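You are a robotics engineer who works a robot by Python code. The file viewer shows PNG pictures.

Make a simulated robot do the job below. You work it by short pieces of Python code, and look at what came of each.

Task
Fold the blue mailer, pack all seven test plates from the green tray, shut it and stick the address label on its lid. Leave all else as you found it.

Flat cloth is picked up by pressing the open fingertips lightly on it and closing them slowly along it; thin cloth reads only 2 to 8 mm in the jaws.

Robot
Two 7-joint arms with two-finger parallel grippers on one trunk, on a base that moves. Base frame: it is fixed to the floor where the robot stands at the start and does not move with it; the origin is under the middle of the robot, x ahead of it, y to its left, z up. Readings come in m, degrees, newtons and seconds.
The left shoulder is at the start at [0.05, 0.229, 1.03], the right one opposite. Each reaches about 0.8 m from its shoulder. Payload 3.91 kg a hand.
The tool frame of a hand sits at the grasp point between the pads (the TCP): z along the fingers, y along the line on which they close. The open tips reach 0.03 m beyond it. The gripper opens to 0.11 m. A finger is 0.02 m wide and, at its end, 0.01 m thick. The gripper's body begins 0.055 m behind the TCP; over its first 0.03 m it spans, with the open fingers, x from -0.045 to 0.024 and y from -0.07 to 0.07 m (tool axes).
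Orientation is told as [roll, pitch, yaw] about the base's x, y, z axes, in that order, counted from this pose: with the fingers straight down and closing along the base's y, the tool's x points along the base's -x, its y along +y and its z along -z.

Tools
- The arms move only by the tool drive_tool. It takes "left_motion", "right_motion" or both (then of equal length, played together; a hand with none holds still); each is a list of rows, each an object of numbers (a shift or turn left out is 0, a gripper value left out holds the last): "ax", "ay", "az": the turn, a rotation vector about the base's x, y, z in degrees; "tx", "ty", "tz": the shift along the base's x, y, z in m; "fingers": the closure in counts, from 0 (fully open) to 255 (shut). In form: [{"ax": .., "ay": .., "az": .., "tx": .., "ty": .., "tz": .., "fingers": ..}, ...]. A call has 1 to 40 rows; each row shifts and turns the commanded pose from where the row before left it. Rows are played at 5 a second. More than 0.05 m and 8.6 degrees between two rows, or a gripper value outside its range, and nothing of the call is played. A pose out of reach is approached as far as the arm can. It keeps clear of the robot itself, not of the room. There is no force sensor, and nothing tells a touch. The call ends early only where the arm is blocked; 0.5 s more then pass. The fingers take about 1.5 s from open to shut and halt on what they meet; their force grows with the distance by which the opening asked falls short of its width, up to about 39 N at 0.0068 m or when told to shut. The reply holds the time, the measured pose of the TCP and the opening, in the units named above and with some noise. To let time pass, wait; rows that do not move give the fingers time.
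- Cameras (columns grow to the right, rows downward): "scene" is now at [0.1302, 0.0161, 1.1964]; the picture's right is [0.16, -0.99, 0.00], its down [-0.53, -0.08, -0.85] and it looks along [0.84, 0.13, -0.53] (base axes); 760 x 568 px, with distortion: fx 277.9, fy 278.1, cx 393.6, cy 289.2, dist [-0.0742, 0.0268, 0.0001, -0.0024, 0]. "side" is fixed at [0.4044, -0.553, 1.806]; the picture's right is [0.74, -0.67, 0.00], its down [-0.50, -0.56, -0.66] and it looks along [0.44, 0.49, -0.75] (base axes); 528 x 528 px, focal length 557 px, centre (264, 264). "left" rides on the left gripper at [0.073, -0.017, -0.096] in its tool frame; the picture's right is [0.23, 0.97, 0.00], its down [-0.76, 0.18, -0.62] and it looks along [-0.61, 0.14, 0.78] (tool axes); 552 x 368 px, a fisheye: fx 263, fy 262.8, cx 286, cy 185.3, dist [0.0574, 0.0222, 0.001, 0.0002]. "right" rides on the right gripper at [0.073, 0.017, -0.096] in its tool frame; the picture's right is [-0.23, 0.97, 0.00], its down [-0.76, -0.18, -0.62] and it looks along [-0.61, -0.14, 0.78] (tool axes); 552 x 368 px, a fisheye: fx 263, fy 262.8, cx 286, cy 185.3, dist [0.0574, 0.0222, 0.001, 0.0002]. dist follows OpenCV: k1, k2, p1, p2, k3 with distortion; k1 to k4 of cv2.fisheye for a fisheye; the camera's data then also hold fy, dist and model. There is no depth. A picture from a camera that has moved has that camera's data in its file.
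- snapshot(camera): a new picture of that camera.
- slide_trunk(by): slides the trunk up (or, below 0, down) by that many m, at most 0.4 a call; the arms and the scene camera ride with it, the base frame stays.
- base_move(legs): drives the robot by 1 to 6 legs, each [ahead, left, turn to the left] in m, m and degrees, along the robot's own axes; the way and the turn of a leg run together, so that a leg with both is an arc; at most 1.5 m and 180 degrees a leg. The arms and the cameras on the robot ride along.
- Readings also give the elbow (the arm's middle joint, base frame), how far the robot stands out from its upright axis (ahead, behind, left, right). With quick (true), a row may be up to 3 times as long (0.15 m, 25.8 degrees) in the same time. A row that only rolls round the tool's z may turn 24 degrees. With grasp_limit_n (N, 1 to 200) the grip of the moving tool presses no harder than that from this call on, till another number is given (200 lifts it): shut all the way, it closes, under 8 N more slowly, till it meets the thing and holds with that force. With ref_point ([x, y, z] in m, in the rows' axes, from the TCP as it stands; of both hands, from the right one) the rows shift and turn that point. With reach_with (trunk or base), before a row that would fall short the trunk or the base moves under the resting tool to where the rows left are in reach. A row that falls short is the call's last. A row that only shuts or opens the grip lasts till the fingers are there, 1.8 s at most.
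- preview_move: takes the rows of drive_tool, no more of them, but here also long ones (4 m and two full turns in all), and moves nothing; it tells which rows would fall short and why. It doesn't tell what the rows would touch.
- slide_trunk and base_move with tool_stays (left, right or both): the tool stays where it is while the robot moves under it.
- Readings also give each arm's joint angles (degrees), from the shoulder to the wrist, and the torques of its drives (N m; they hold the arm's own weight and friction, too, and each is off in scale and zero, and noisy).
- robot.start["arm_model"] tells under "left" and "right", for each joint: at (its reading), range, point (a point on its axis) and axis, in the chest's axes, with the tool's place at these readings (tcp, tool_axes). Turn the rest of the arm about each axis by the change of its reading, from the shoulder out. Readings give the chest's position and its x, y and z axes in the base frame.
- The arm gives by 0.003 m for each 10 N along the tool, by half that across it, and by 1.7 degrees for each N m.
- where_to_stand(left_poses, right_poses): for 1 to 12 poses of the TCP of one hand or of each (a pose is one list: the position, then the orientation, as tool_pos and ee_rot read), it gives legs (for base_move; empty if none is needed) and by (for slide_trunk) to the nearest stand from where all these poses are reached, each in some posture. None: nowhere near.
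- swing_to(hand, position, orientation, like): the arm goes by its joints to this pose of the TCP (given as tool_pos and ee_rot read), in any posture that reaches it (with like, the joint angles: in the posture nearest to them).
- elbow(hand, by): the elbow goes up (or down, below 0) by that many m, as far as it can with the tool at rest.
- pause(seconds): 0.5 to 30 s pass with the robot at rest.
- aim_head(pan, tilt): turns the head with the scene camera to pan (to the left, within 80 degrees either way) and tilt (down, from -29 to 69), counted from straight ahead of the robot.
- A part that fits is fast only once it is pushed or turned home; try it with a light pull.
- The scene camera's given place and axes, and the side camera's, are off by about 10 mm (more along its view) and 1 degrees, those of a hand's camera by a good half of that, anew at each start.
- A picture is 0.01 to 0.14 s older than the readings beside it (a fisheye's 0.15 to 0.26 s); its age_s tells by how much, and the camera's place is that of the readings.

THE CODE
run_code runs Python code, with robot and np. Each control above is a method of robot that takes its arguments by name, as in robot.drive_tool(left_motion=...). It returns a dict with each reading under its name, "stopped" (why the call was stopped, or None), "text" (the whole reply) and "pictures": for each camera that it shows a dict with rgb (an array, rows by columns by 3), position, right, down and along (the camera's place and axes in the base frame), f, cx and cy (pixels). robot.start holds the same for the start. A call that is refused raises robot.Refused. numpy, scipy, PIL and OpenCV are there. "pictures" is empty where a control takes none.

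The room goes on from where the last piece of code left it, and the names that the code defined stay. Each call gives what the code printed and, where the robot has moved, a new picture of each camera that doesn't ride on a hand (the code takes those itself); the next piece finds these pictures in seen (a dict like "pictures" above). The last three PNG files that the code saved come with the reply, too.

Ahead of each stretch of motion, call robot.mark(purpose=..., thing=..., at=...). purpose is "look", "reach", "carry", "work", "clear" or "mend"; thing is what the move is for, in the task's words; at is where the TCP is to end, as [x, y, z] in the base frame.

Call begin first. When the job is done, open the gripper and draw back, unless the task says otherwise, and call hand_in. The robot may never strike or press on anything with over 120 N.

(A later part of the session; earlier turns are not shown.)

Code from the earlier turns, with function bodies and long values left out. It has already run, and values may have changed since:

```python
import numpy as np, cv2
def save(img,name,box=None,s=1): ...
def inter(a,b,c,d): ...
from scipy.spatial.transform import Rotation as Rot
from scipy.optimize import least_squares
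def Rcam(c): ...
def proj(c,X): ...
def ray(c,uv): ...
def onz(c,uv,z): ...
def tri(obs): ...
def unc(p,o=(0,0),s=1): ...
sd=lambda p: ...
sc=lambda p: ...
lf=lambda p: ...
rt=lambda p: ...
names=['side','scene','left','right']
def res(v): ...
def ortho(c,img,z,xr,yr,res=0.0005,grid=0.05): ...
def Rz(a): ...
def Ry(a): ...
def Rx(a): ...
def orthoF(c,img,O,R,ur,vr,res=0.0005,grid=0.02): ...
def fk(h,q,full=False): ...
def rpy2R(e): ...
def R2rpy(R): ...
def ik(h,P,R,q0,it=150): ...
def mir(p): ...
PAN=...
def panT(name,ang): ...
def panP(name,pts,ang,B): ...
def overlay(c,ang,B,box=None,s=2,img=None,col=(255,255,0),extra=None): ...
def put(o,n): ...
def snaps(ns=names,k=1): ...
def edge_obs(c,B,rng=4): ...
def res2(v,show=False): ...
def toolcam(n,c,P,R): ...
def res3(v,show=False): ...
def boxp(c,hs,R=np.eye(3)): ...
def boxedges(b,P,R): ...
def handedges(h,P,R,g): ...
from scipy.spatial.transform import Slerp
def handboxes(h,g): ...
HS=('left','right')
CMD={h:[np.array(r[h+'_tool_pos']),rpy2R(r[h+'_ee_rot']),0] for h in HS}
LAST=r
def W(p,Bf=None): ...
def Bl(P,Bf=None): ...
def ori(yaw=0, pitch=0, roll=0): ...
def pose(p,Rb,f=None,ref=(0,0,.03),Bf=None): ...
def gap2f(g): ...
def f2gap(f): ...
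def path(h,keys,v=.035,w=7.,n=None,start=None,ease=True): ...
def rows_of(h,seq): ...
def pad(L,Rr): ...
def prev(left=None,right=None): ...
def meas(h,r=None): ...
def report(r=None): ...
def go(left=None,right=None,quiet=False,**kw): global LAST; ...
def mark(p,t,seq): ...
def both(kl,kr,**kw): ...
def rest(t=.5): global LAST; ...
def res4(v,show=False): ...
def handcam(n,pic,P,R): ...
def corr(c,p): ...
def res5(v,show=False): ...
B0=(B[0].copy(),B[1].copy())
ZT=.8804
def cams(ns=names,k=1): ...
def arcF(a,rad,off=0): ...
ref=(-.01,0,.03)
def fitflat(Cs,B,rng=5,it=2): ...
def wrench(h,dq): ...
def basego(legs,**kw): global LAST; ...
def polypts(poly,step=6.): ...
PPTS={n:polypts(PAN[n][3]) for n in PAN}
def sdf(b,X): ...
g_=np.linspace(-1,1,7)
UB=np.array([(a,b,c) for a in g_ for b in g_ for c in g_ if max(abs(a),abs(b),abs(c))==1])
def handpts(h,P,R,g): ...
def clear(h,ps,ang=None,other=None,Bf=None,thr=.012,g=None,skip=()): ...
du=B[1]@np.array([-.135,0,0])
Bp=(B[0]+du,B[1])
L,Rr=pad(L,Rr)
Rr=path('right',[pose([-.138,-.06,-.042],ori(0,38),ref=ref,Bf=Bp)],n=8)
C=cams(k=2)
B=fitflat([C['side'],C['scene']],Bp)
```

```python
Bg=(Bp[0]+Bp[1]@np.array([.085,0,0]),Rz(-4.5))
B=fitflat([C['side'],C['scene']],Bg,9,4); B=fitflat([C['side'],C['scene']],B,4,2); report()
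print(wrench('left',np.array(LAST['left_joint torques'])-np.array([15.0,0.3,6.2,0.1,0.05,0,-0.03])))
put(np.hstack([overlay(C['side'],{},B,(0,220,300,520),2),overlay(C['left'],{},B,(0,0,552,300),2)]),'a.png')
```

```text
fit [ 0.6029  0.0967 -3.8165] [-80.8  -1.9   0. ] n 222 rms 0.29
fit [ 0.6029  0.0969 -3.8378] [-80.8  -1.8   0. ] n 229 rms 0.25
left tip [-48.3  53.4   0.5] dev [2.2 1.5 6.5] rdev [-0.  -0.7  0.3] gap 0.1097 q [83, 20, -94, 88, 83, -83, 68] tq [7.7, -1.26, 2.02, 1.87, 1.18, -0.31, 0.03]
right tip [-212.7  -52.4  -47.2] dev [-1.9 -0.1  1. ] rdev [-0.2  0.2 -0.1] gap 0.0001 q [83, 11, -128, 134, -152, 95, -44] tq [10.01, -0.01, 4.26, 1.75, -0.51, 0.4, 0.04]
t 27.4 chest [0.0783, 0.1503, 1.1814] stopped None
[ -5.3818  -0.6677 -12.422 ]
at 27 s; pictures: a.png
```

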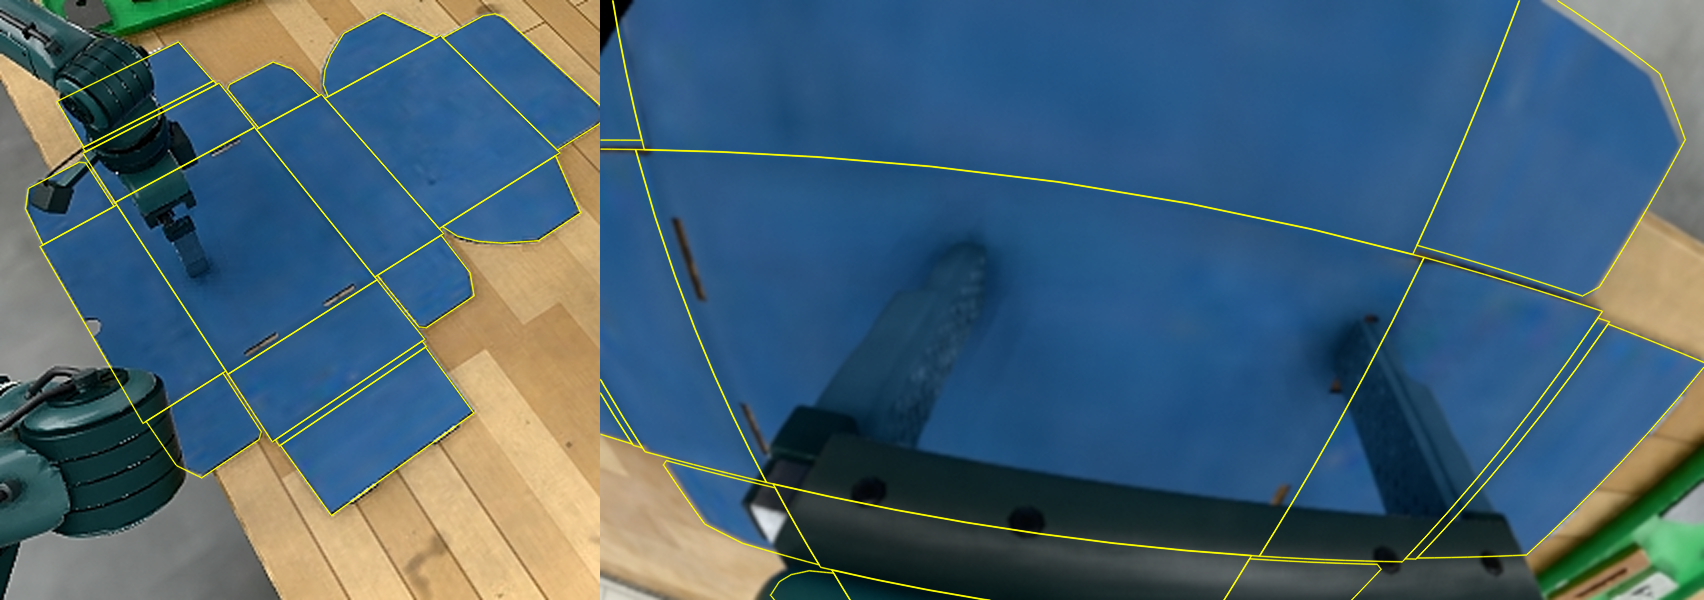

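```python
print('table edge at v=-.06',Bl(W([-.205,-.06,0],B0)))
def wallF(a,pit=38,rad=.06,v=-.055):
    d=np.array([np.sin(np.radians(pit)),0,-np.cos(np.radians(pit))])
    p=arcF(a,.08,-.001)+(.08-rad)*d if a<90-pit else arcF(a,rad,-.001)
    return pose(p+[0,v,0],ori(0,pit),ref=ref)
L=path('left',[pose([-.045,.052,.005],ori()),pose([.008,.05,.005],ori()),pose([.012,.05,-.008],ori())],v=.02)
R1=path('right',[pose([-.150,-.055,-.026],ori(0,38),ref=ref)],n=len(L))
R2=[wallF(a) for a in (-2,3,10,20,30,40,50,60,70,80,89,96,100)]
prev(L,R1+R2)
for a,s in zip((-2,3,10,20,30,40,50,60,70,80,89,96,100),R2): print(a,clear('right',s,{'F':a},L[-1]),clear('left',L[-1],{'F':a},skip=('base','oL')))
```

```text
table edge at v=-.06 [-0.1265 -0.053   0.    ]
18 rows: every row is in reach
-2 [('tip1', 'F', -1), ('fing1', 'F', 8), ('tip-1', 'F', -1), ('fing-1', 'F', 8)] [('tip1', 'table', -7), ('tip-1', 'table', -7)]
3 [('tip1', 'F', 0), ('fing1', 'F', 8), ('tip-1', 'F', 0), ('fing-1', 'F', 8)] [('tip1', 'table', -7), ('tip-1', 'table', -7)]
10 [('tip1', 'F', 0), ('fing1', 'F', 8), ('tip-1', 'F', 0), ('fing-1', 'F', 8)] [('tip1', 'table', -7), ('tip-1', 'table', -7)]
20 [('tip1', 'F', 0), ('fing1', 'F', 8), ('tip-1', 'F', 0), ('fing-1', 'F', 8)] [('tip1', 'table', -7), ('tip-1', 'table', -7)]
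30 [('tip1', 'F', 0), ('fing1', 'F', 8), ('tip-1', 'F', 0), ('fing-1', 'F', 8)] [('tip1', 'table', -7), ('tip-1', 'table', -7)]
40 [('tip1', 'F', 0), ('fing1', 'F', 9), ('tip-1', 'F', 0), ('fing-1', 'F', 9)] [('tip1', 'table', -7), ('tip-1', 'table', -7)]
50 [('tip1', 'F', 1), ('fing1', 'F', 9), ('tip-1', 'F', 1), ('fing-1', 'F', 9)] [('tip1', 'table', -7), ('tip-1', 'table', -7)]
60 [('tip1', 'F', 1), ('fing1', 'F', 10), ('tip-1', 'F', 1), ('fing-1', 'F', 10)] [('tip1', 'table', -7), ('tip-1', 'table', -7)]
70 [('tip1', 'F', 1), ('tip-1', 'F', 1)] [('tip1', 'table', -7), ('tip-1', 'table', -7)]
80 [('tip1', 'F', 1), ('tip-1', 'F', 1)] [('tip1', 'table', -7), ('tip-1', 'table', -7)]
89 [('tip1', 'F', 1), ('tip-1', 'F', 1)] [('tip1', 'table', -7), ('tip-1', 'table', -7)]
96 [('tip1', 'F', 1), ('tip-1', 'F', 1)] [('tip1', 'table', -7), ('tip-1', 'table', -7)]
100 [('tip1', 'F', 1), ('tip-1', 'F', 1)] [('tip1', 'table', -7), ('tip-1', 'table', -7)]
at 27 s; pictures: scene, side
```

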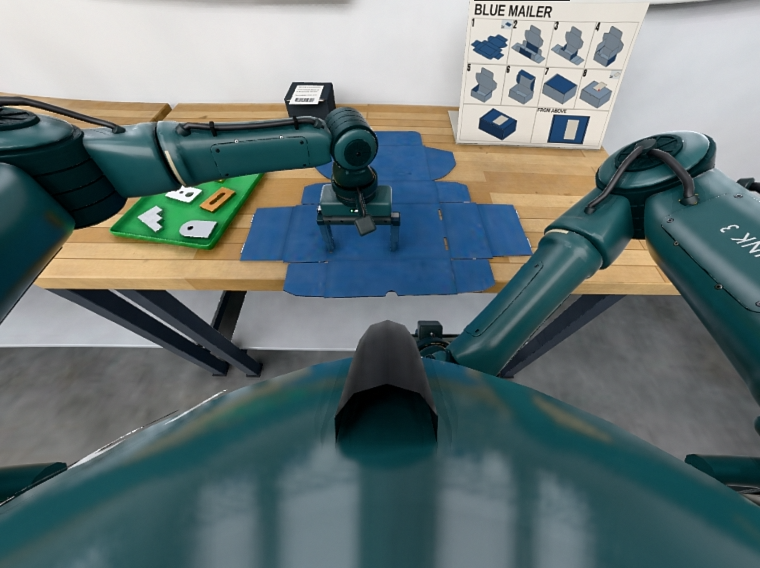

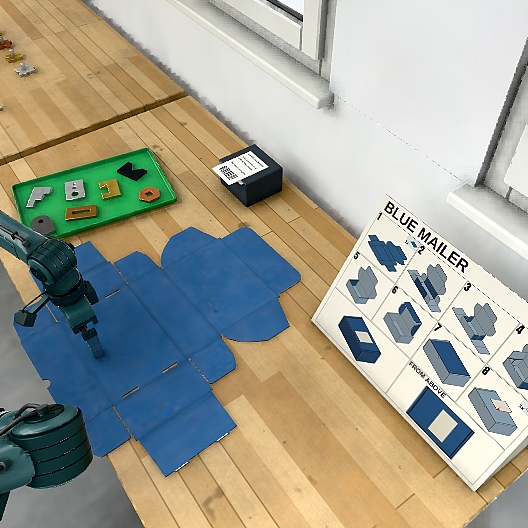

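```python
mark('reach','blue mailer: front wall',R1)
go(L,R1); tq0=np.array(LAST['right_joint torques'])
mark('work','blue mailer: front wall',R2)
go(right=R2); tq1=np.array(LAST['right_joint torques'])
C=cams(k=1)
put(np.hstack([overlay(C['side'],{'F':100},B,(0,220,300,520),2),overlay(C['left'],{'F':100},B,(0,0,552,300),2)]),'a.png')
```

```text
left tip [10.  49.9  1.4] dev [-2.  -0.1  9.4] rdev [ 0.   0.1 -0.2] gap 0.1098 q [82, 14, -92, 69, 84, -84, 58] tq [9.63, -0.86, 2.32, -1.11, -0.66, 1.18, -0.15]
right tip [-160.4  -54.   -30.1] dev [-2.5  1.   2. ] rdev [-0.1 -0.1 -0.1] gap 0.0001 q [90, 17, -126, 130, -149, 84, -52] tq [11.47, 0.74, 4.7, 0.59, -0.52, 0.33, 0.01]
t 29.0 chest [0.076, 0.1523, 1.1804] stopped None
left tip [12.4 48.1  2.2] dev [ 0.3 -1.9 10.2] rdev [ 0.  -0.2  0.1] gap 0.1097 q [82, 14, -92, 69, 84, -84, 58] tq [8.61, -0.8, 1.57, 0.18, 0.17, 0.11, -0.24]
right tip [-81.6 -53.6  55.1] dev [-3.6  1.4  2.1] rdev [ 0.   0.2 -0.1] gap 0.0001 q [102, 23, -116, 124, -131, 75, -70] tq [13.84, 0.81, 6.09, -2.55, -1.1, 0.29, -0.05]
t 32.1 chest [0.0765, 0.152, 1.1803] stopped None
at 32 s; pictures: scene, side, a.png
```

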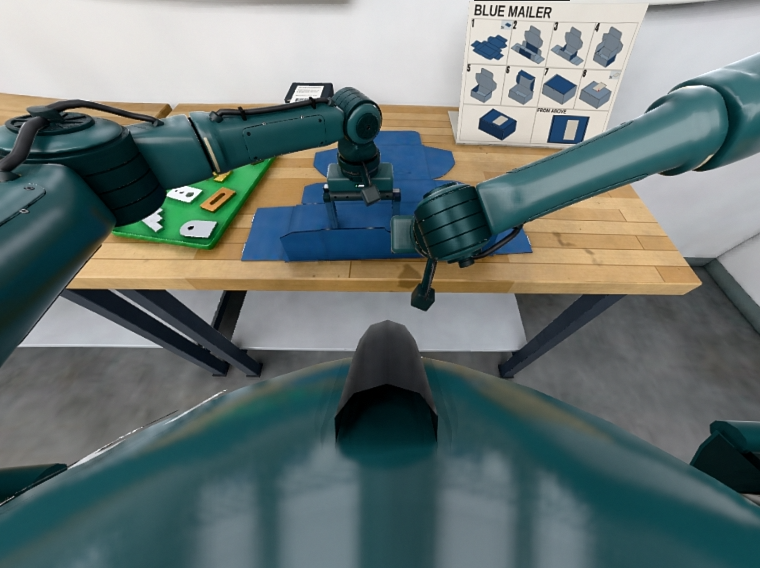

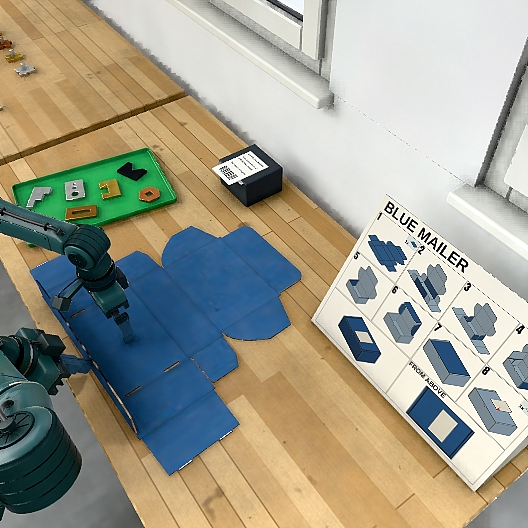

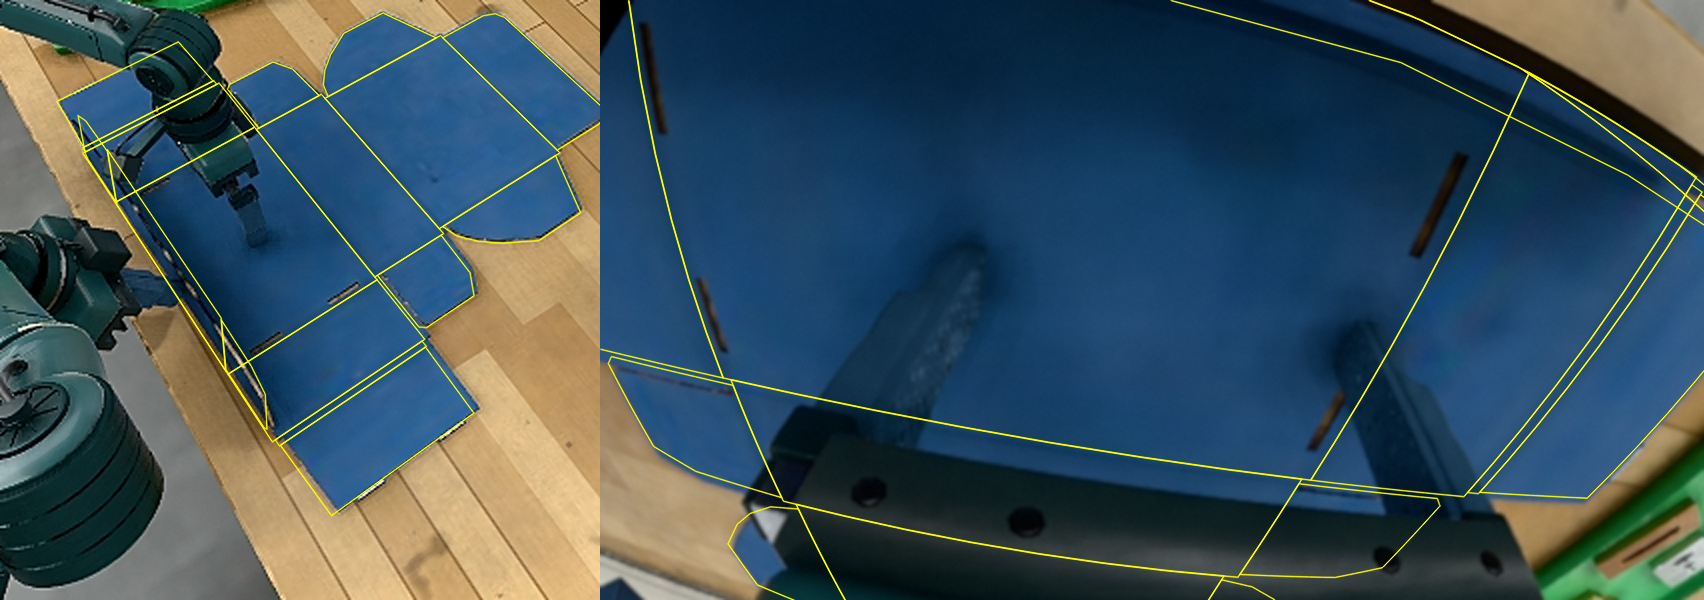

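```python
B=fitflat([C['side'],C['scene']],B,4,2)
put(overlay(C['side'],{'F':95},B,(20,260,200,480),4),'b.png')
R3=[wallF(a) for a in (90,78,66,60)]
mark('work','blue mailer: front wall',R3)
go(right=R3); tq2=np.array(LAST['right_joint torques'])
print(wrench('right',tq1-tq2))
C=cams(k=1)
put(overlay(C['side'],{'F':70},B,(20,260,200,480),4),'a.png')
```

```text
fit [ 0.6059  0.0956 -3.2928] [-77.6  -2.7   0. ] n 206 rms 0.23
left tip [ 9.9 49.   2.2] dev [ 0.4 -1.9 10.2] rdev [-0.  -0.2  0.1] gap 0.1097 q [82, 14, -92, 69, 84, -84, 58] tq [8.5, -0.6, 1.58, 0.2, 0.1, 0.21, -0.25]
right tip [-119.5  -53.9   47. ] dev [-1.2  1.1  1.8] rdev [ 0.   0.2 -0. ] gap 0.0001 q [101, 23, -118, 130, -135, 79, -64] tq [11.94, 0.35, 5.59, -1.44, -0.73, 0.17, -0.03]
t 34.1 chest [0.0772, 0.1513, 1.1804] stopped None
[1.9662 0.1907 0.9099]
at 34 s; pictures: scene, side, b.png, a.png
```

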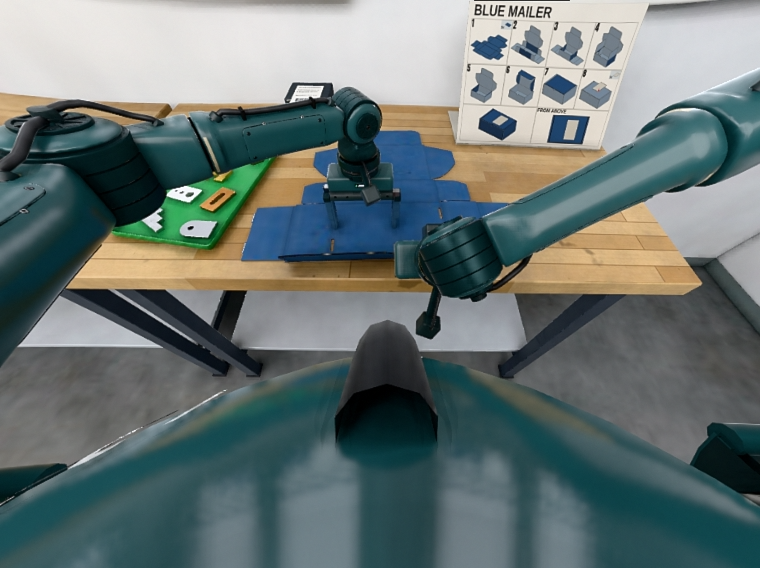

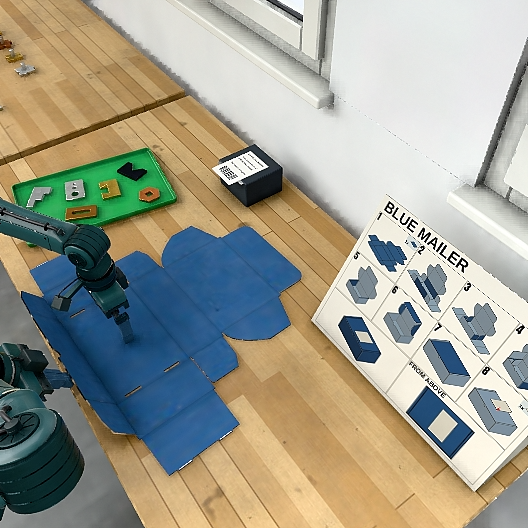

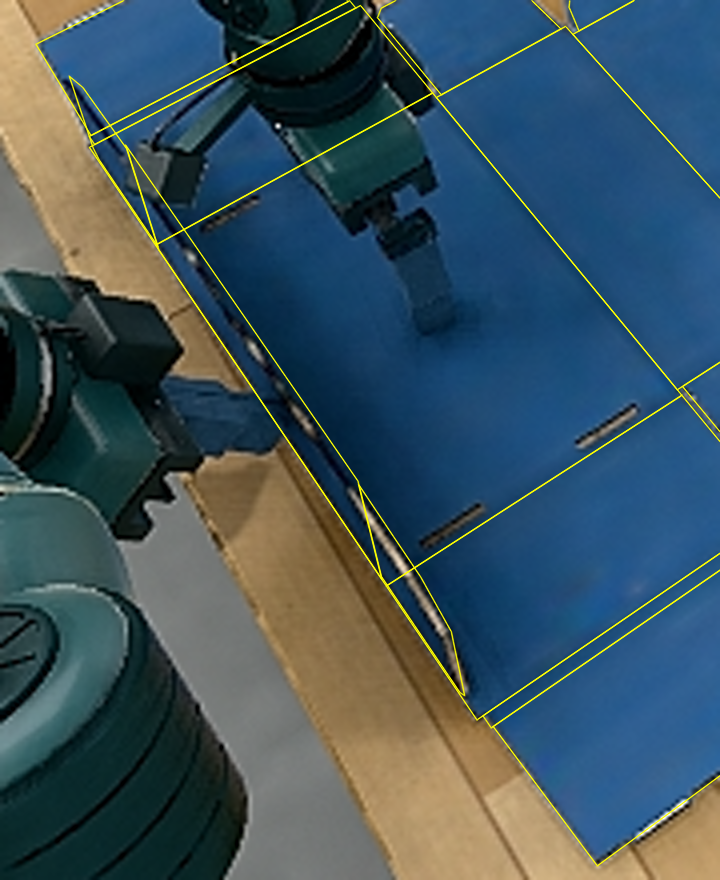

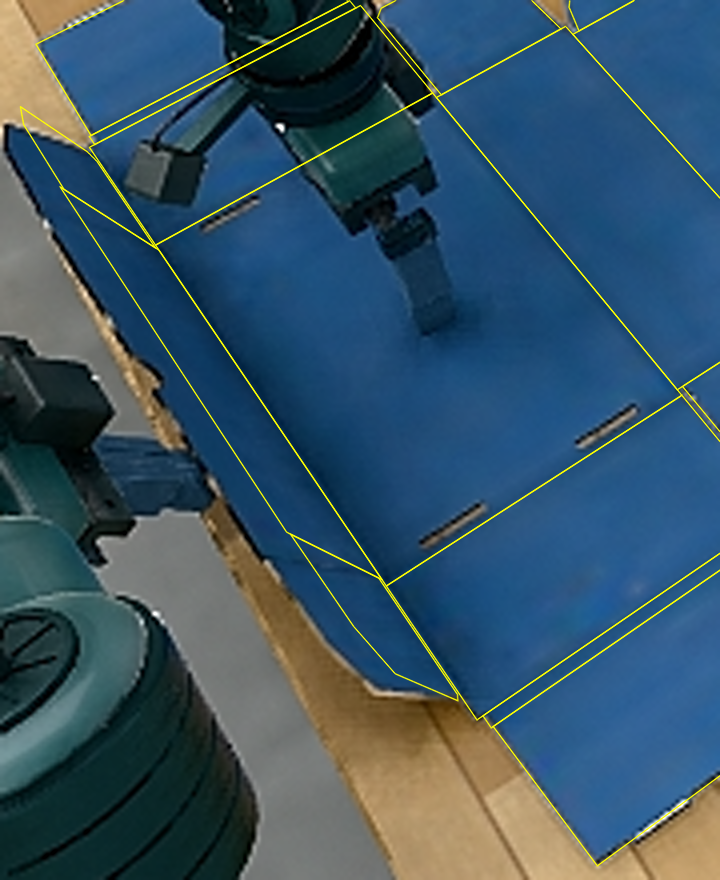

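```python
R3=[wallF(a) for a in (52,42,36)]
mark('work','blue mailer: front wall',R3)
go(right=R3); tq3=np.array(LAST['right_joint torques'])
print(wrench('right',tq2-tq3))
C=cams(k=1)
def fitang(obs,ang,free,Bf=None):
    # obs: (camera,uv,panel,(u,v) mm)
    Bf=Bf or B
    def f(x):
        a=dict(ang); a.update(zip(free,x)); return np.concatenate([proj(c,panP(n,[p],a,Bf))[0]-uv for c,uv,n,p in obs])
    s=least_squares(f,[ang.get(k,0) for k in free]); print(dict(zip(free,s.x.round(1))),s.fun.round(1)); a=dict(ang); a.update(zip(free,s.x)); return a
put(np.hstack([overlay(C['side'],{'F':50},B,(0,260,180,480),3),overlay(C['scene'],{'F':50},B,(260,150,480,370),3)]),'a.png')
```

```text
left tip [ 9.9 49.   2.2] dev [ 0.4 -1.9 10.2] rdev [-0.  -0.2  0.1] gap 0.1097 q [82, 14, -92, 69, 84, -84, 58] tq [8.55, -0.88, 1.48, 0.02, 0.07, 0.18, -0.25]
right tip [-142.1  -55.4   25.4] dev [-1.7 -0.4  1.2] rdev [ 0.   0.1 -0. ] gap 0.0001 q [97, 21, -120, 133, -140, 82, -60] tq [11.5, 0.06, 4.92, -0.52, -0.48, 0.22, -0.04]
t 35.0 chest [0.0772, 0.1513, 1.1805] stopped None
[ 1.8579  0.8222 -0.6194]
at 35 s; pictures: scene, side, a.png
```

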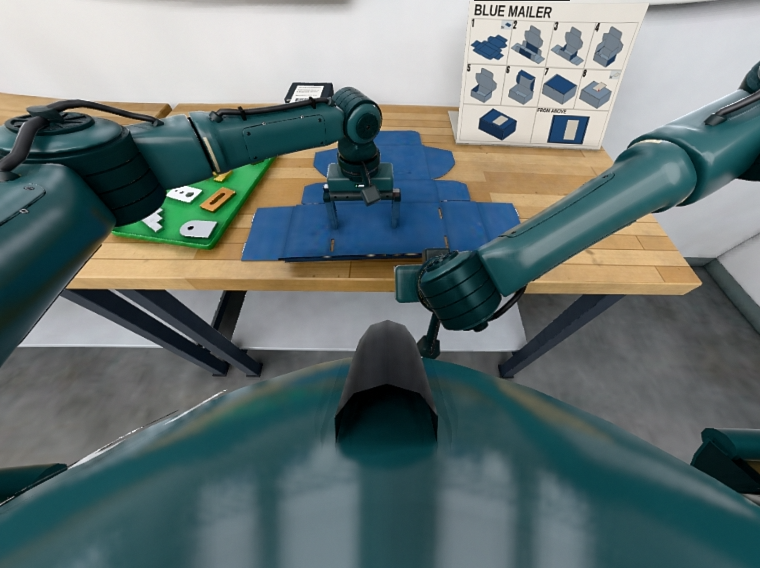

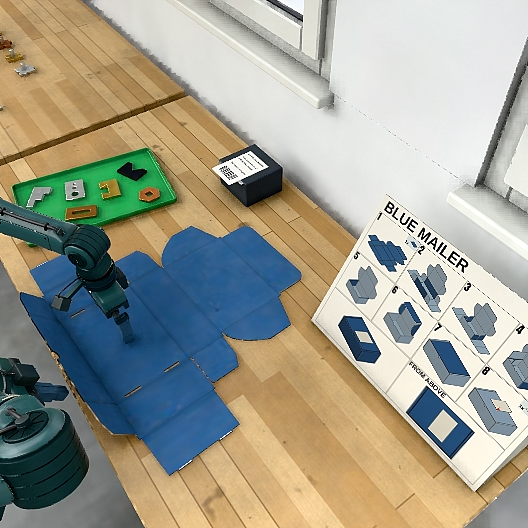

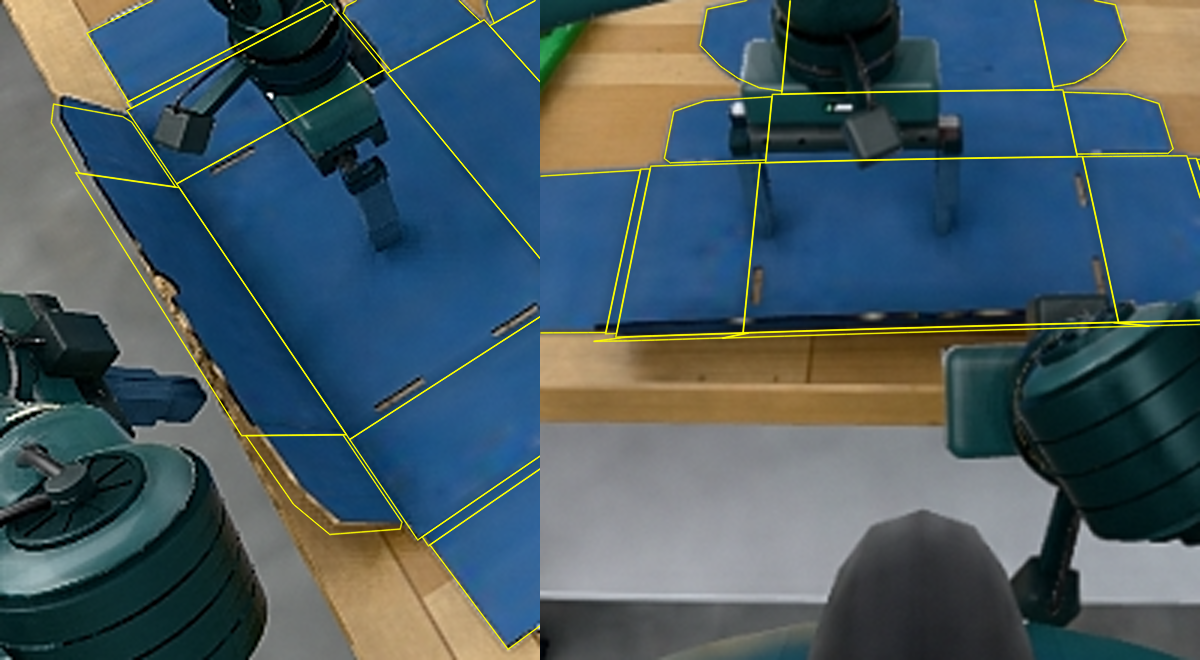

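```python
aa=(48,62,78,94,108,120,128,133)
R2=[wallF(a) for a in aa]
print(clear('right',R2[-1],{'F':130},CMD['left']),clear('left',CMD['left'],{'F':130},skip=('base','oL')))
mark('work','blue mailer: front wall',R2)
go(right=R2); tq4=np.array(LAST['right_joint torques'])
C1=cams(('side','scene'))
R3=[wallF(a) for a in (126,110,92,76,68)]
mark('clear','blue mailer: front wall',R3)
go(right=R3); print(wrench('right',tq4-np.array(LAST['right_joint torques'])))
C=cams(k=1); B=fitflat([C['side'],C['scene']],B,4,2)
put(np.hstack([overlay(C1['scene'],{'F':128},B,(260,170,480,280),3),overlay(C['scene'],{'F':85},B,(260,170,480,280),3)]),'a.png')
put(np.hstack([overlay(C1['side'],{'F':128},B,(0,260,180,480),3),overlay(C['side'],{'F':85},B,(0,260,180,480),3)]),'b.png')
```

```text
[('tip1', 'F', -1), ('tip-1', 'F', -1), ('rail', 'leftcam', 9)] [('tip1', 'table', -7), ('tip-1', 'table', -7)]
left tip [ 9.8 49.   2.2] dev [ 0.3 -1.9 10.2] rdev [-0.  -0.3  0.1] gap 0.1097 q [82, 14, -92, 69, 84, -84, 58] tq [8.68, -0.66, 1.55, 0.37, 0.22, 0.0, -0.25]
right tip [-49.  -52.6  40.1] dev [-1.8  2.1  1.8] rdev [0.3 0.1 0.3] gap 0.0001 q [101, 23, -118, 117, -132, 69, -74] tq [13.63, 2.08, 5.67, -3.17, -0.91, 0.54, 0.0]
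t 36.9 chest [0.0769, 0.1515, 1.1802] stopped None
left tip [ 9.9 48.9  2.2] dev [ 0.4 -2.  10.2] rdev [-0.  -0.2  0.1] gap 0.1097 q [82, 14, -92, 69, 84, -84, 58] tq [8.35, -0.4, 1.63, 0.3, 0.12, 0.28, -0.27]
right tip [-112.6  -54.2   50.4] dev [-1.8  0.8  1.4] rdev [ 0.   0.1 -0. ] gap 0.0001 q [101, 23, -117, 129, -134, 78, -66] tq [12.29, 0.79, 5.29, -1.25, -0.61, 0.13, 0.07]
t 38.3 chest [0.0772, 0.1512, 1.1802] stopped None
[ 3.2685 -1.1119 -0.1939]
fit [ 0.6061  0.0955 -3.2866] [-77.5  -2.7   0. ] n 207 rms 0.27
at 38 s; pictures: scene, side, a.png, b.png
```

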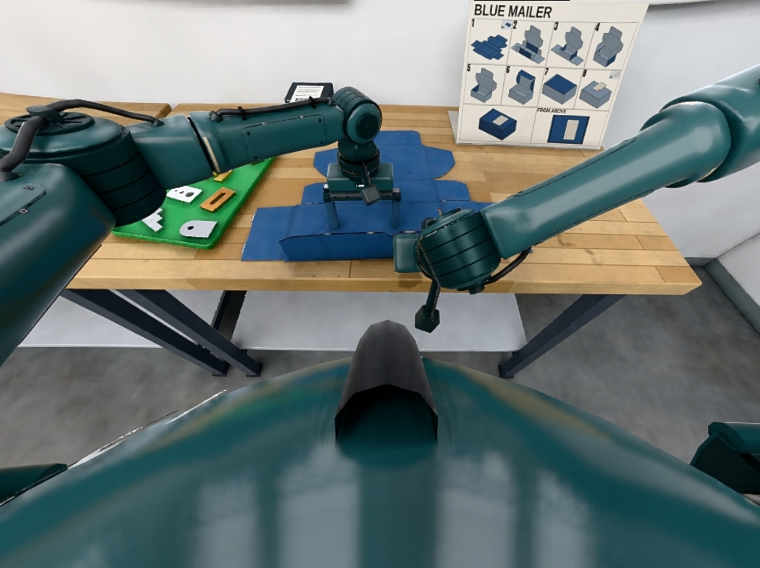

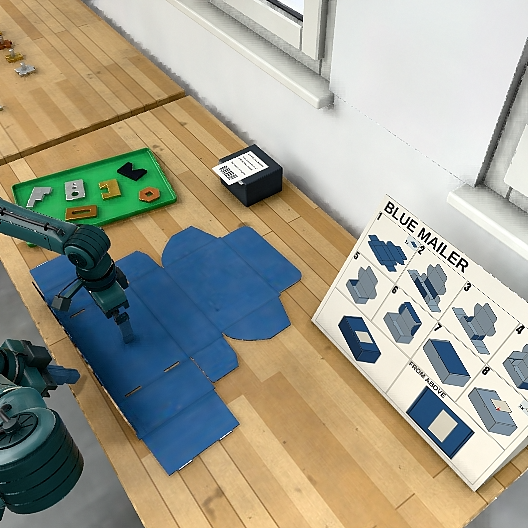

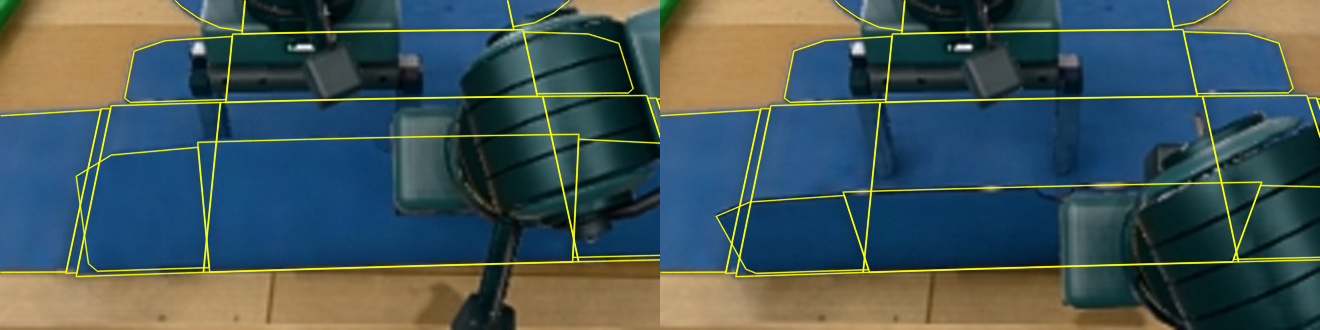

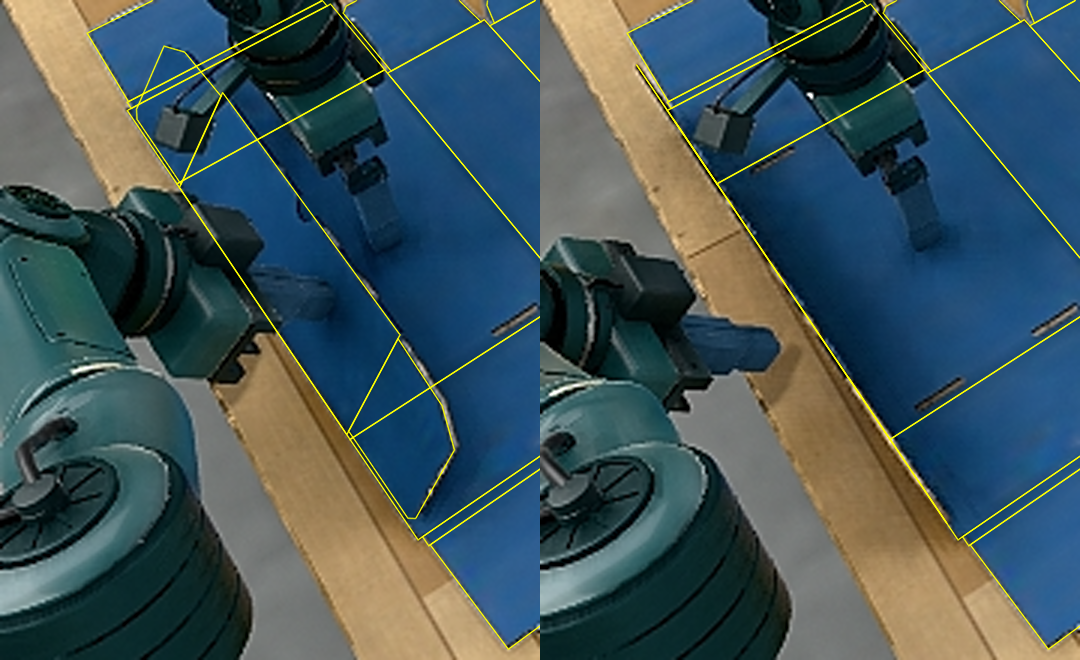

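```python
from scipy.optimize import minimize, brentq
ANG={'F':86}
def polyAC(p):
    p=np.array(p,float)/1000; q=np.roll(p,-1,0); cr=p[:,0]*q[:,1]-q[:,0]*p[:,1]; A=cr.sum()/2
    return abs(A),((p+q)*cr[:,None]).sum(0)/(6*A)*1000
AC={n:polyAC(PAN[n][3]) for n in PAN}; print('area',sum(a for a,c in AC.values()))
LEN=dict(F=.234,B=.234,lid=.219,tuck=.21,wL=.145,wR=.145,oL=.16,oR=.16,sL=.154,sR=.154,iL=.152,iR=.152)
def lifted(Bf,h,wallang,rho=.5,k=1.28):
    fr=['B','lid','tuck','oL','sL','iL']
    def st(x):
        R=Ry(x[0]); o=np.array([-.08,0,h])-R@np.array([-.08,0,0]); a=dict(zip(fr,x[1:])); a['F']=wallang-x[0]
        for s in 'osi': a[s+'R']=a[s+'L']
        return a,(W(o,Bf),Bf[1]@R)
    def E(x):
        a,Bx=st(x); e=0
        for n in PAN:
            e+=rho*9.81*AC[n][0]*(panP(n,[AC[n][1]],a,Bx)[0,2]-Bf[0][2])
            e+=300*np.sum(np.minimum(panP(n,PAN[n][3],a,Bx)[:,2]-Bf[0][2],0)**2)
            if n in LEN: e+=.5*k*LEN[n]*np.radians(a.get(n,0)-ANG.get(n,0))**2
        return e*1000
    return st(minimize(E,[15,0,0,0,0,0,0],method='BFGS').x)
Bn=(W([-.150,0,0],B0),B0[1])
for h,wa in ((.10,98),(.13,100),(.13,90),(.16,102)):
    a,Bx=lifted(Bn,h,wa); print(h,wa,{k:round(float(x)) for k,x in a.items()},[(Bl(panP(n,[p],a,Bx)[0],Bn)*1000).round().tolist() for n,p in (('B',(80,-117)),('B',(140,-117)),('B',(161,-117)),('wR',(230,-182)),('iR',(73,-288)),('iR',(-73,-288)))])
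```

```text
area 0.21549150000000003
0.1 98 {'B': 4, 'lid': 7, 'tuck': 4, 'oL': -3, 'sL': -1, 'iL': -1, 'F': 79, 'oR': -3, 'sR': -1, 'iR': -1} [[71.0, -117.0, 48.0], [129.0, -117.0, 32.0], [150.0, -117.0, 27.0], [218.0, -182.0, 17.0], [61.0, -288.0, 40.0], [-77.0, -288.0, 88.0]]
0.13 100 {'B': 4, 'lid': 6, 'tuck': 4, 'oL': -3, 'sL': -1, 'iL': -1, 'F': 78, 'oR': -3, 'sR': -1, 'iR': -1} [[68.0, -117.0, 70.0], [125.0, -117.0, 51.0], [145.0, -117.0, 45.0], [213.0, -182.0, 30.0], [58.0, -288.0, 64.0], [-77.0, -288.0, 118.0]]
0.13 90 {'B': 0, 'lid': 3, 'tuck': 3, 'oL': -3, 'sL': -1, 'iL': -1, 'F': 72, 'oR': -3, 'sR': -1, 'iR': -1} [[72.0, -117.0, 81.0], [129.0, -117.0, 62.0], [149.0, -117.0, 56.0], [216.0, -182.0, 38.0], [63.0, -288.0, 73.0], [-76.0, -288.0, 118.0]]
0.16 102 {'B': 3, 'lid': 5, 'tuck': 3, 'oL': -3, 'sL': -1, 'iL': -1, 'F': 77, 'oR': -3, 'sR': -1, 'iR': -1} [[65.0, -117.0, 93.0], [121.0, -117.0, 70.0], [140.0, -117.0, 62.0], [206.0, -182.0, 42.0], [55.0, -288.0, 87.0], [-78.0, -288.0, 148.0]]
at 38 s; pictures: none, as the robot has not moved
```

```python
def chest(r=None):
    r=r or LAST; return np.array(r['chest position']),Rz(r['robot x, y, heading'][2])
def arm(h,ps,ch=None,q0=None):
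    ch=ch or chest(); q0=np.array(LAST[h+'_joint angles']) if q0 is None else q0
    q,e=ik(h,ch[1].T@(ps[0]-ch[0]),ch[1].T@ps[1],q0); pts=fk(h,q,True)[2]@ch[1].T+ch[0]
    return q,e,pts
def segd(X,a,b):
    t=np.clip((X-a)@(b-a)/((b-a)@(b-a)),0,1); return np.linalg.norm(X-a-t[:,None]*(b-a),axis=1)
def armclear(pts,ang,Bf=None,thr=.03):
    Bf=Bf or B; out=[]
    for n in PAN:
        d=segd(panP(n,PPTS[n],ang,Bf),pts[3],pts[5]).min()-.045
        if d<thr: out.append(('fore',n,round(d*1000)))
    return out
def sideori(sg,i,psi=0,yaw=-90):
    # sg=-1: hand on the right, fingers pointing left; psi>0: hand further back than the tip
    return Rz(-sg*psi)@ori(yaw if sg<0 else -yaw,0,-sg*(90-i))
def touch(h,panel,st,ang,Rb,f,ref,Bf=None,gap=.001,keys=None):
    Bf=Bf or B; Rp,tp=panT(panel,ang); n=-Rp[:,2]; p0=Rp@np.array([*st,0])/1000+tp
    X=panP(panel,PPTS[panel],ang,Bf); bs=handboxes(h,f2gap(f))
    def d(o):
        P,R,_=pose(p0+n*o,Rb,f,ref,Bf); return min(sdf(b,(X-P)@R).min() for k,b in bs.items() if k[:3] in('tip','fin'))-gap
    o=.05
    while d(o)>2e-4 and o>-.03: o-=max(d(o)*.7,2e-4)
    return pose(p0+n*o,Rb,f,ref,Bf)
ch2=(chest()[0]+chest()[1]@[.07,0,0],chest()[1]); print(Bl(ch2[0],Bn))
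a,Bx=lifted(Bn,.12,93)
q=None
for v_,z in ((-.225,.018),(-.16,.015),(-.097,.014)):
    ps=pose([.146,v_,z],sideori(-1,27,10),255,Bf=Bn); q,e,pts=arm('right',ps,ch2,q)
    print(v_,clear('right',ps,a,Bf=Bx),armclear(pts,a,Bx),q.round(),round(e,1))
PB=[(33,27,10,0),(40,18,10,0),(48,10,10,0),(56,8,10,.02),(66,8,10,.045),(78,10,10,.07),(90,12,11,.095),(102,16,12,.095),(114,20,12,.095),(126,24,12,.095),(138,26,12,.095)]
hold=pose([-.015,-.02,0],ori(0,18),0,ref=(.01,0,.03),Bf=Bn)
for al,i,psi,g in PB:
    an=dict(ANG,B=al,lid=-5*np.cos(np.radians(al)))
    ps=touch('right','B',(143,-100),an,sideori(-1,i,psi),gap2f(g),(0,-(g/2+.005),.03),Bn)
    q,e,pts=arm('right',ps,ch2,q)
    for eb in range(0,60,4):
        if not [c for c in clear('right',ps,dict(an,eBR=eb),Bf=Bn,thr=.0005) if c[1]=='eBR']: break
    print(al,(Bl(ps[0],Bn)*1000).round(),'ear',eb,[c for c in clear('right',ps,dict(an,eBR=eb),hold,Bf=Bn) if c[1] not in('B','eBR')],armclear(pts,an,Bn),q.round(),round(e,1))
    if al>100: print('   left',clear('left',hold,an,Bf=Bn,skip=('base',)),armclear(arm('left',hold,ch2)[2],an,Bn))
```

```text
[-0.3893 -0.0042  0.2987]
-0.225 [('tip1', 'table', 10), ('tip-1', 'table', 10)] [] [  61.   40.  -66.   45.  -46.   90. -104.] 0.0
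-0.16 [('fing-1', 'eBR', 10), ('tip1', 'table', 7), ('tip-1', 'table', 7)] [] [ 60.  38. -67.  54. -47.  82. -98.] 0.0
-0.097 [('tip1', 'B', 10), ('fing1', 'B', 9), ('tip-1', 'B', 10), ('fing-1', 'B', 9), ('tip1', 'eBR', 11), ('fing1', 'eBR', 7), ('tip-1', 'eBR', 10), ('fing-1', 'eBR', -4), ('rail', 'eBR', -14), ('tip1', 'lid', 10), ('fing1', 'lid', 9), ('tip1', 'wR', 7), ('fing1', 'wR', -3), ('tip-1', 'wR', 10), ('fing-1', 'wR', 7), ('rail', 'wR', -5), ('tip1', 'table', 6), ('tip-1', 'table', 6)] [] [ 60.  34. -68.  58. -49.  75. -93.] 0.0
33 [ 153. -125.   32.] ear 44 [('tip1', 'lid', 8), ('tip-1', 'lid', 8), ('tip1', 'wR', 6), ('fing1', 'wR', -1), ('tip-1', 'wR', 7), ('fing-1', 'wR', 4), ('rail', 'wR', -14), ('tip1', 'table', 11), ('tip-1', 'table', 11)] [] [ 60.  34. -68.  58. -49.  75. -93.] 0.0
40 [ 147. -127.   39.] ear 32 [('tip1', 'lid', 9), ('tip-1', 'lid', 8), ('tip1', 'wR', 9), ('fing1', 'wR', 8), ('tip-1', 'wR', 9), ('fing-1', 'wR', 8), ('rail', 'wR', 1)] [] [ 57.  33. -64.  56. -43.  78. -97.] 0.0
48 [ 141. -128.   44.] ear 24 [('tip1', 'lid', 10), ('tip-1', 'lid', 9), ('tip1', 'wR', 12), ('fing1', 'wR', 12), ('tip-1', 'wR', 12), ('fing-1', 'wR', 12), ('rail', 'table', 11)] [] [  54.   33.  -61.   54.  -37.   81. -100.] 0.0
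56 [ 144. -127.   50.] ear 20 [('tip-1', 'lid', 9), ('cam', 'wR', 12)] [] [  54.   32.  -60.   52.  -36.   82. -100.] 0.0
66 [ 146. -124.   58.] ear 8 [('tip-1', 'lid', 9)] [] [ 55.  32. -60.  53. -36.  82. -99.] 0.0
78 [ 145. -122.   65.] ear 4 [('tip-1', 'lid', 7), ('tip-1', 'wR', 11)] [] [ 55.  33. -61.  56. -37.  80. -97.] 0.0
90 [ 143. -119.   69.] ear 0 [('tip-1', 'lid', 6), ('tip-1', 'wR', 10), ('fing-1', 'wR', 11)] [] [ 56.  33. -61.  58. -39.  80. -96.] 0.0
102 [ 131. -117.   71.] ear 0 [('tip-1', 'lid', 8), ('tip-1', 'wR', 11), ('fing-1', 'wR', 10)] [] [ 57.  36. -63.  64. -41.  77. -93.] 0.0
   left [('tip1', 'table', 1), ('tip-1', 'table', 1)] []
114 [ 119. -117.   71.] ear 0 [('tip-1', 'lid', 10)] [] [ 57.  39. -64.  70. -44.  74. -90.] 0.0
   left [('wrist', 'lid', 8), ('wrist', 'tuck', 0), ('tip1', 'table', 1), ('tip-1', 'table', 1)] [('fore', 'lid', -5), ('fore', 'wL', -1), ('fore', 'tuck', -13)]
126 [ 106. -116.   67.] ear 0 [('tip-1', 'lid', 10)] [] [ 58.  42. -66.  76. -47.  71. -86.] 0.0
   left [('rail', 'lid', -18), ('neck', 'lid', -22), ('wrist', 'lid', -14), ('neck', 'tuck', 2), ('wrist', 'tuck', -34), ('tip1', 'table', 1), ('tip-1', 'table', 1)] [('fore', 'lid', -17), ('fore', 'wL', -5), ('fore', 'tuck', -35)]
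138 [  95. -115.   60.] ear 0 [] [] [ 57.  43. -67.  80. -49.  69. -85.] 0.0
   left [('fing1', 'lid', -5), ('fing-1', 'lid', -5), ('rail', 'lid', -19), ('neck', 'lid', -3), ('wrist', 'lid', 9), ('brk', 'lid', -9), ('wrist', 'tuck', 8), ('brk', 'tuck', 0), ('tip1', 'table', 1), ('tip-1', 'table', 1)] [('fore', 'lid', 23), ('fore', 'tuck', 21)]
at 38 s; pictures: none, as the robot has not moved
```

```python
a,Bx=lifted(Bn,.15,95); print({k:round(float(x)) for k,x in a.items()})
q=None
for v_,z in ((-.225,.038),(-.16,.038),(-.099,.038)):
    ps=pose([.140,v_,z],sideori(-1,10,8),255,Bf=Bn); q,e,pts=arm('right',ps,ch2,q)
    print(v_,clear('right',ps,a,Bf=Bx,thr=.02),armclear(pts,a,Bx),q.round(),round(e,1))
for u,pit,v_ in ((-.015,18,-.02),(-.015,26,-.02),(-.005,32,-.02),(.0,36,-.02),(-.025,20,-.02)):
    hold=pose([u,v_,.001],ori(0,pit),0,ref=(.01,0,.03),Bf=Bn); q,e,pts=arm('left',hold,ch2); out=[]
    for al in (120,128,135):
        for lb in range(0,-60,-2):
            an=dict(ANG,B=al,lid=lb)
            if not [c for c in clear('left',hold,an,Bf=Bn,thr=0.001,skip=('base','F')) if c[1]!='table'] and not armclear(pts,an,Bn,.001): break
        out.append((al,lb))
    print(u,pit,out,clear('left',hold,ANG,Bf=Bn,skip=('base',)),q.round())
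```

```text
{'B': 1, 'lid': 4, 'tuck': 3, 'oL': -3, 'sL': -1, 'iL': -1, 'F': 74, 'oR': -3, 'sR': -1, 'iR': -1}
-0.225 [('rail', 'table', 10)] [] [  56.   37.  -59.   37.  -36.   98. -107.] 0.0
-0.16 [('tip1', 'eBR', 16), ('fing1', 'eBR', 19), ('tip-1', 'eBR', 15), ('fing-1', 'eBR', 16), ('rail', 'table', 10)] [] [  54.   36.  -59.   49.  -36.   87. -103.] 0.0
-0.099 [('tip1', 'B', 12), ('fing1', 'B', 14), ('tip-1', 'B', 12), ('fing-1', 'B', 14), ('tip1', 'eBR', 12), ('fing1', 'eBR', 10), ('tip-1', 'eBR', 12), ('fing-1', 'eBR', 5), ('rail', 'eBR', -9), ('tip1', 'lid', 11), ('fing1', 'lid', 16), ('tip-1', 'lid', 14), ('fing-1', 'lid', 20), ('tip1', 'wR', 8), ('fing1', 'wR', 2), ('tip-1', 'wR', 12), ('fing-1', 'wR', 12), ('rail', 'wR', -3), ('rail', 'table', 10)] [('fore', 'iR', 8)] [  53.   33.  -60.   55.  -38.   79. -100.] 0.0
-0.015 18 [(120, -12), (128, -24), (135, -34)] [('tip1', 'table', 2), ('tip-1', 'table', 2)] [ 78.  13. -96. 112.  59. -90. 100.]
-0.015 26 [(120, -6), (128, -18), (135, -28)] [('tip1', 'table', 2), ('tip-1', 'table', 2)] [ 76.  12. -97. 116.  49. -94. 105.]
-0.005 32 [(120, -4), (128, -14), (135, -26)] [('tip1', 'table', 2), ('tip-1', 'table', 2)] [ 75.  12. -99. 117.  41. -96. 106.]
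0.0 36 [(120, -2), (128, -12), (135, -22)] [('rail', 'F', 8), ('tip1', 'table', 2), ('tip-1', 'table', 2)] [  75.   11. -100.  118.   36.  -97.  107.]
-0.025 20 [(120, -10), (128, -20), (135, -30)] [('tip1', 'table', 2), ('tip-1', 'table', 2)] [ 77.  12. -96. 115.  56. -92. 103.]
at 38 s; pictures: none, as the robot has not moved
```

```python
def shift(ps,d): return (ps[0]+d,ps[1],ps[2])
d7=-(chest()[1]@np.array([.07,0,0]))
wait=shift(pose([.10,-.325,.055],sideori(-1,14,0),255,Bf=Bn),d7)
Rr=path('right',[pose([-.135,-.17,.075],Rz(25)@ori(-15,42)),pose([-.11,-.29,.08],sideori(-1,30,-35)),wait])
Lk=[pose([.010,.05,.04],ori(-5)),pose([-.02,.04,.108],ori(-35),gap2f(.08)),shift(pose([-.084,0,.105],ori(-90),gap2f(.04)),d7)]
L=path('left',Lk,n=len(Rr))
prev(L,Rr)
for i in range(len(L)):
    c=clear('right',Rr[i],ANG,L[i])+clear('left',L[i],ANG,skip=('base','oL'))
    if c: print(i,c)
```

```text
36 rows: every row is in reach
0 [('tip1', 'table', -5), ('tip-1', 'table', -5)]
1 [('tip1', 'table', 0), ('tip-1', 'table', 0)]
2 [('tip1', 'table', 8), ('tip-1', 'table', 8)]
at 38 s; pictures: scene, side
```

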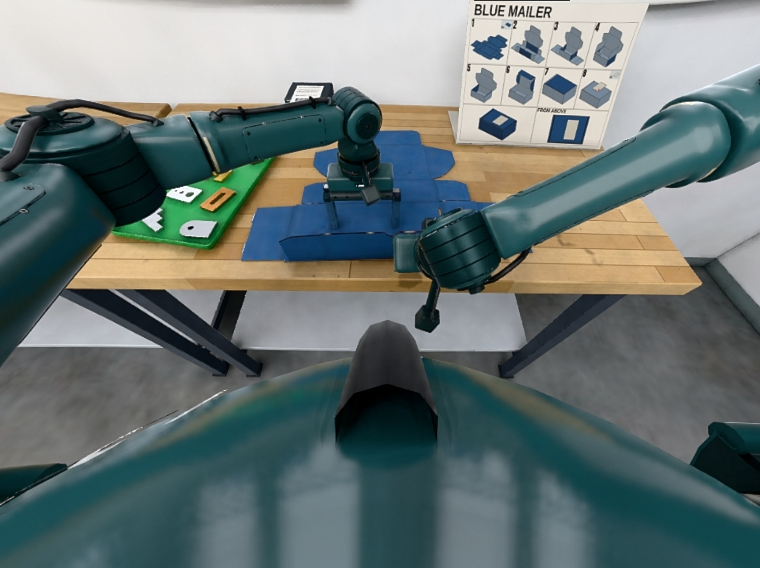

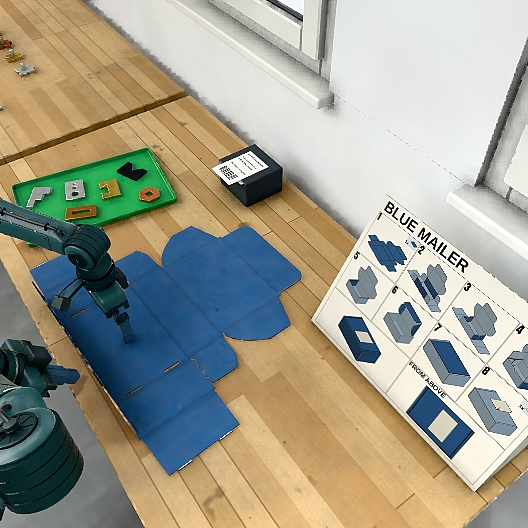

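```python
def mid(h,p,frac,end,f=None,start=None,ref=(0,0,.03),Bf=None):
    R_=Slerp([0,1],Rot.from_matrix([(start or CMD[h])[1],end[1]]))(frac).as_matrix(); Bf=Bf or B
    return pose(p,Bf[1].T@R_,f,ref,Bf)
Rr=path('right',[mid('right',[-.135,-.17,.07],.3,wait),mid('right',[-.11,-.29,.075],.65,wait),wait])
L=path('left',Lk,n=len(Rr))
t=prev(L,Rr); bad=0
for i in range(len(L)):
    c=[x for x in clear('right',Rr[i],ANG,L[i])+clear('left',L[i],ANG,skip=('base','oL')) if i>2 or x[1]!='table']
    if c: print(i,c); bad+=min(x[2] for x in c)<6
if 'every row' in t and not bad:
    robot.mark(purpose='reach',thing='blue mailer: back wall',at=[float(x) for x in L[-1][0]-d7])
    go(L,Rr,quiet=True); basego([[.07,0,0]]); report()
    C=cams(k=1); B=fitflat([C['side'],C['scene']],B,4,2)
    put(np.hstack([overlay(C['scene'],ANG,B,(220,110,600,360),2),overlay(C['left'],ANG,B,(60,0,492,250),2)]),'a.png')
```

```text
23 rows: every row is in reach
[0.0766, 0.1537, -5.6] -> [0.1519, 0.1442, -5.5] None
left tip [-83.3   0.6 104.6] dev [-1.   0.6  1.2] rdev [-0.1  0.4  0.1] gap 0.0405 q [93, 16, -87, 105, 94, -93, 2] tq [13.28, -0.22, 6.33, -0.58, 0.11, -0.08, -0.09]
right tip [  10.1 -322.8   54.8] dev [-1.4  1.6  0.9] rdev [0.1 0.1 0.1] gap 0.0001 q [78, 58, -111, 53, -1, 90, -119] tq [12.86, 2.35, 4.68, -2.15, 0.79, 0.38, -0.03]
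t 45.2 chest [0.1491, 0.1446, 1.1734] stopped None
fit [ 0.606   0.0955 -3.342 ] [-77.5  -2.8   0. ] n 197 rms 0.41
at 45 s; pictures: scene, side, a.png
```

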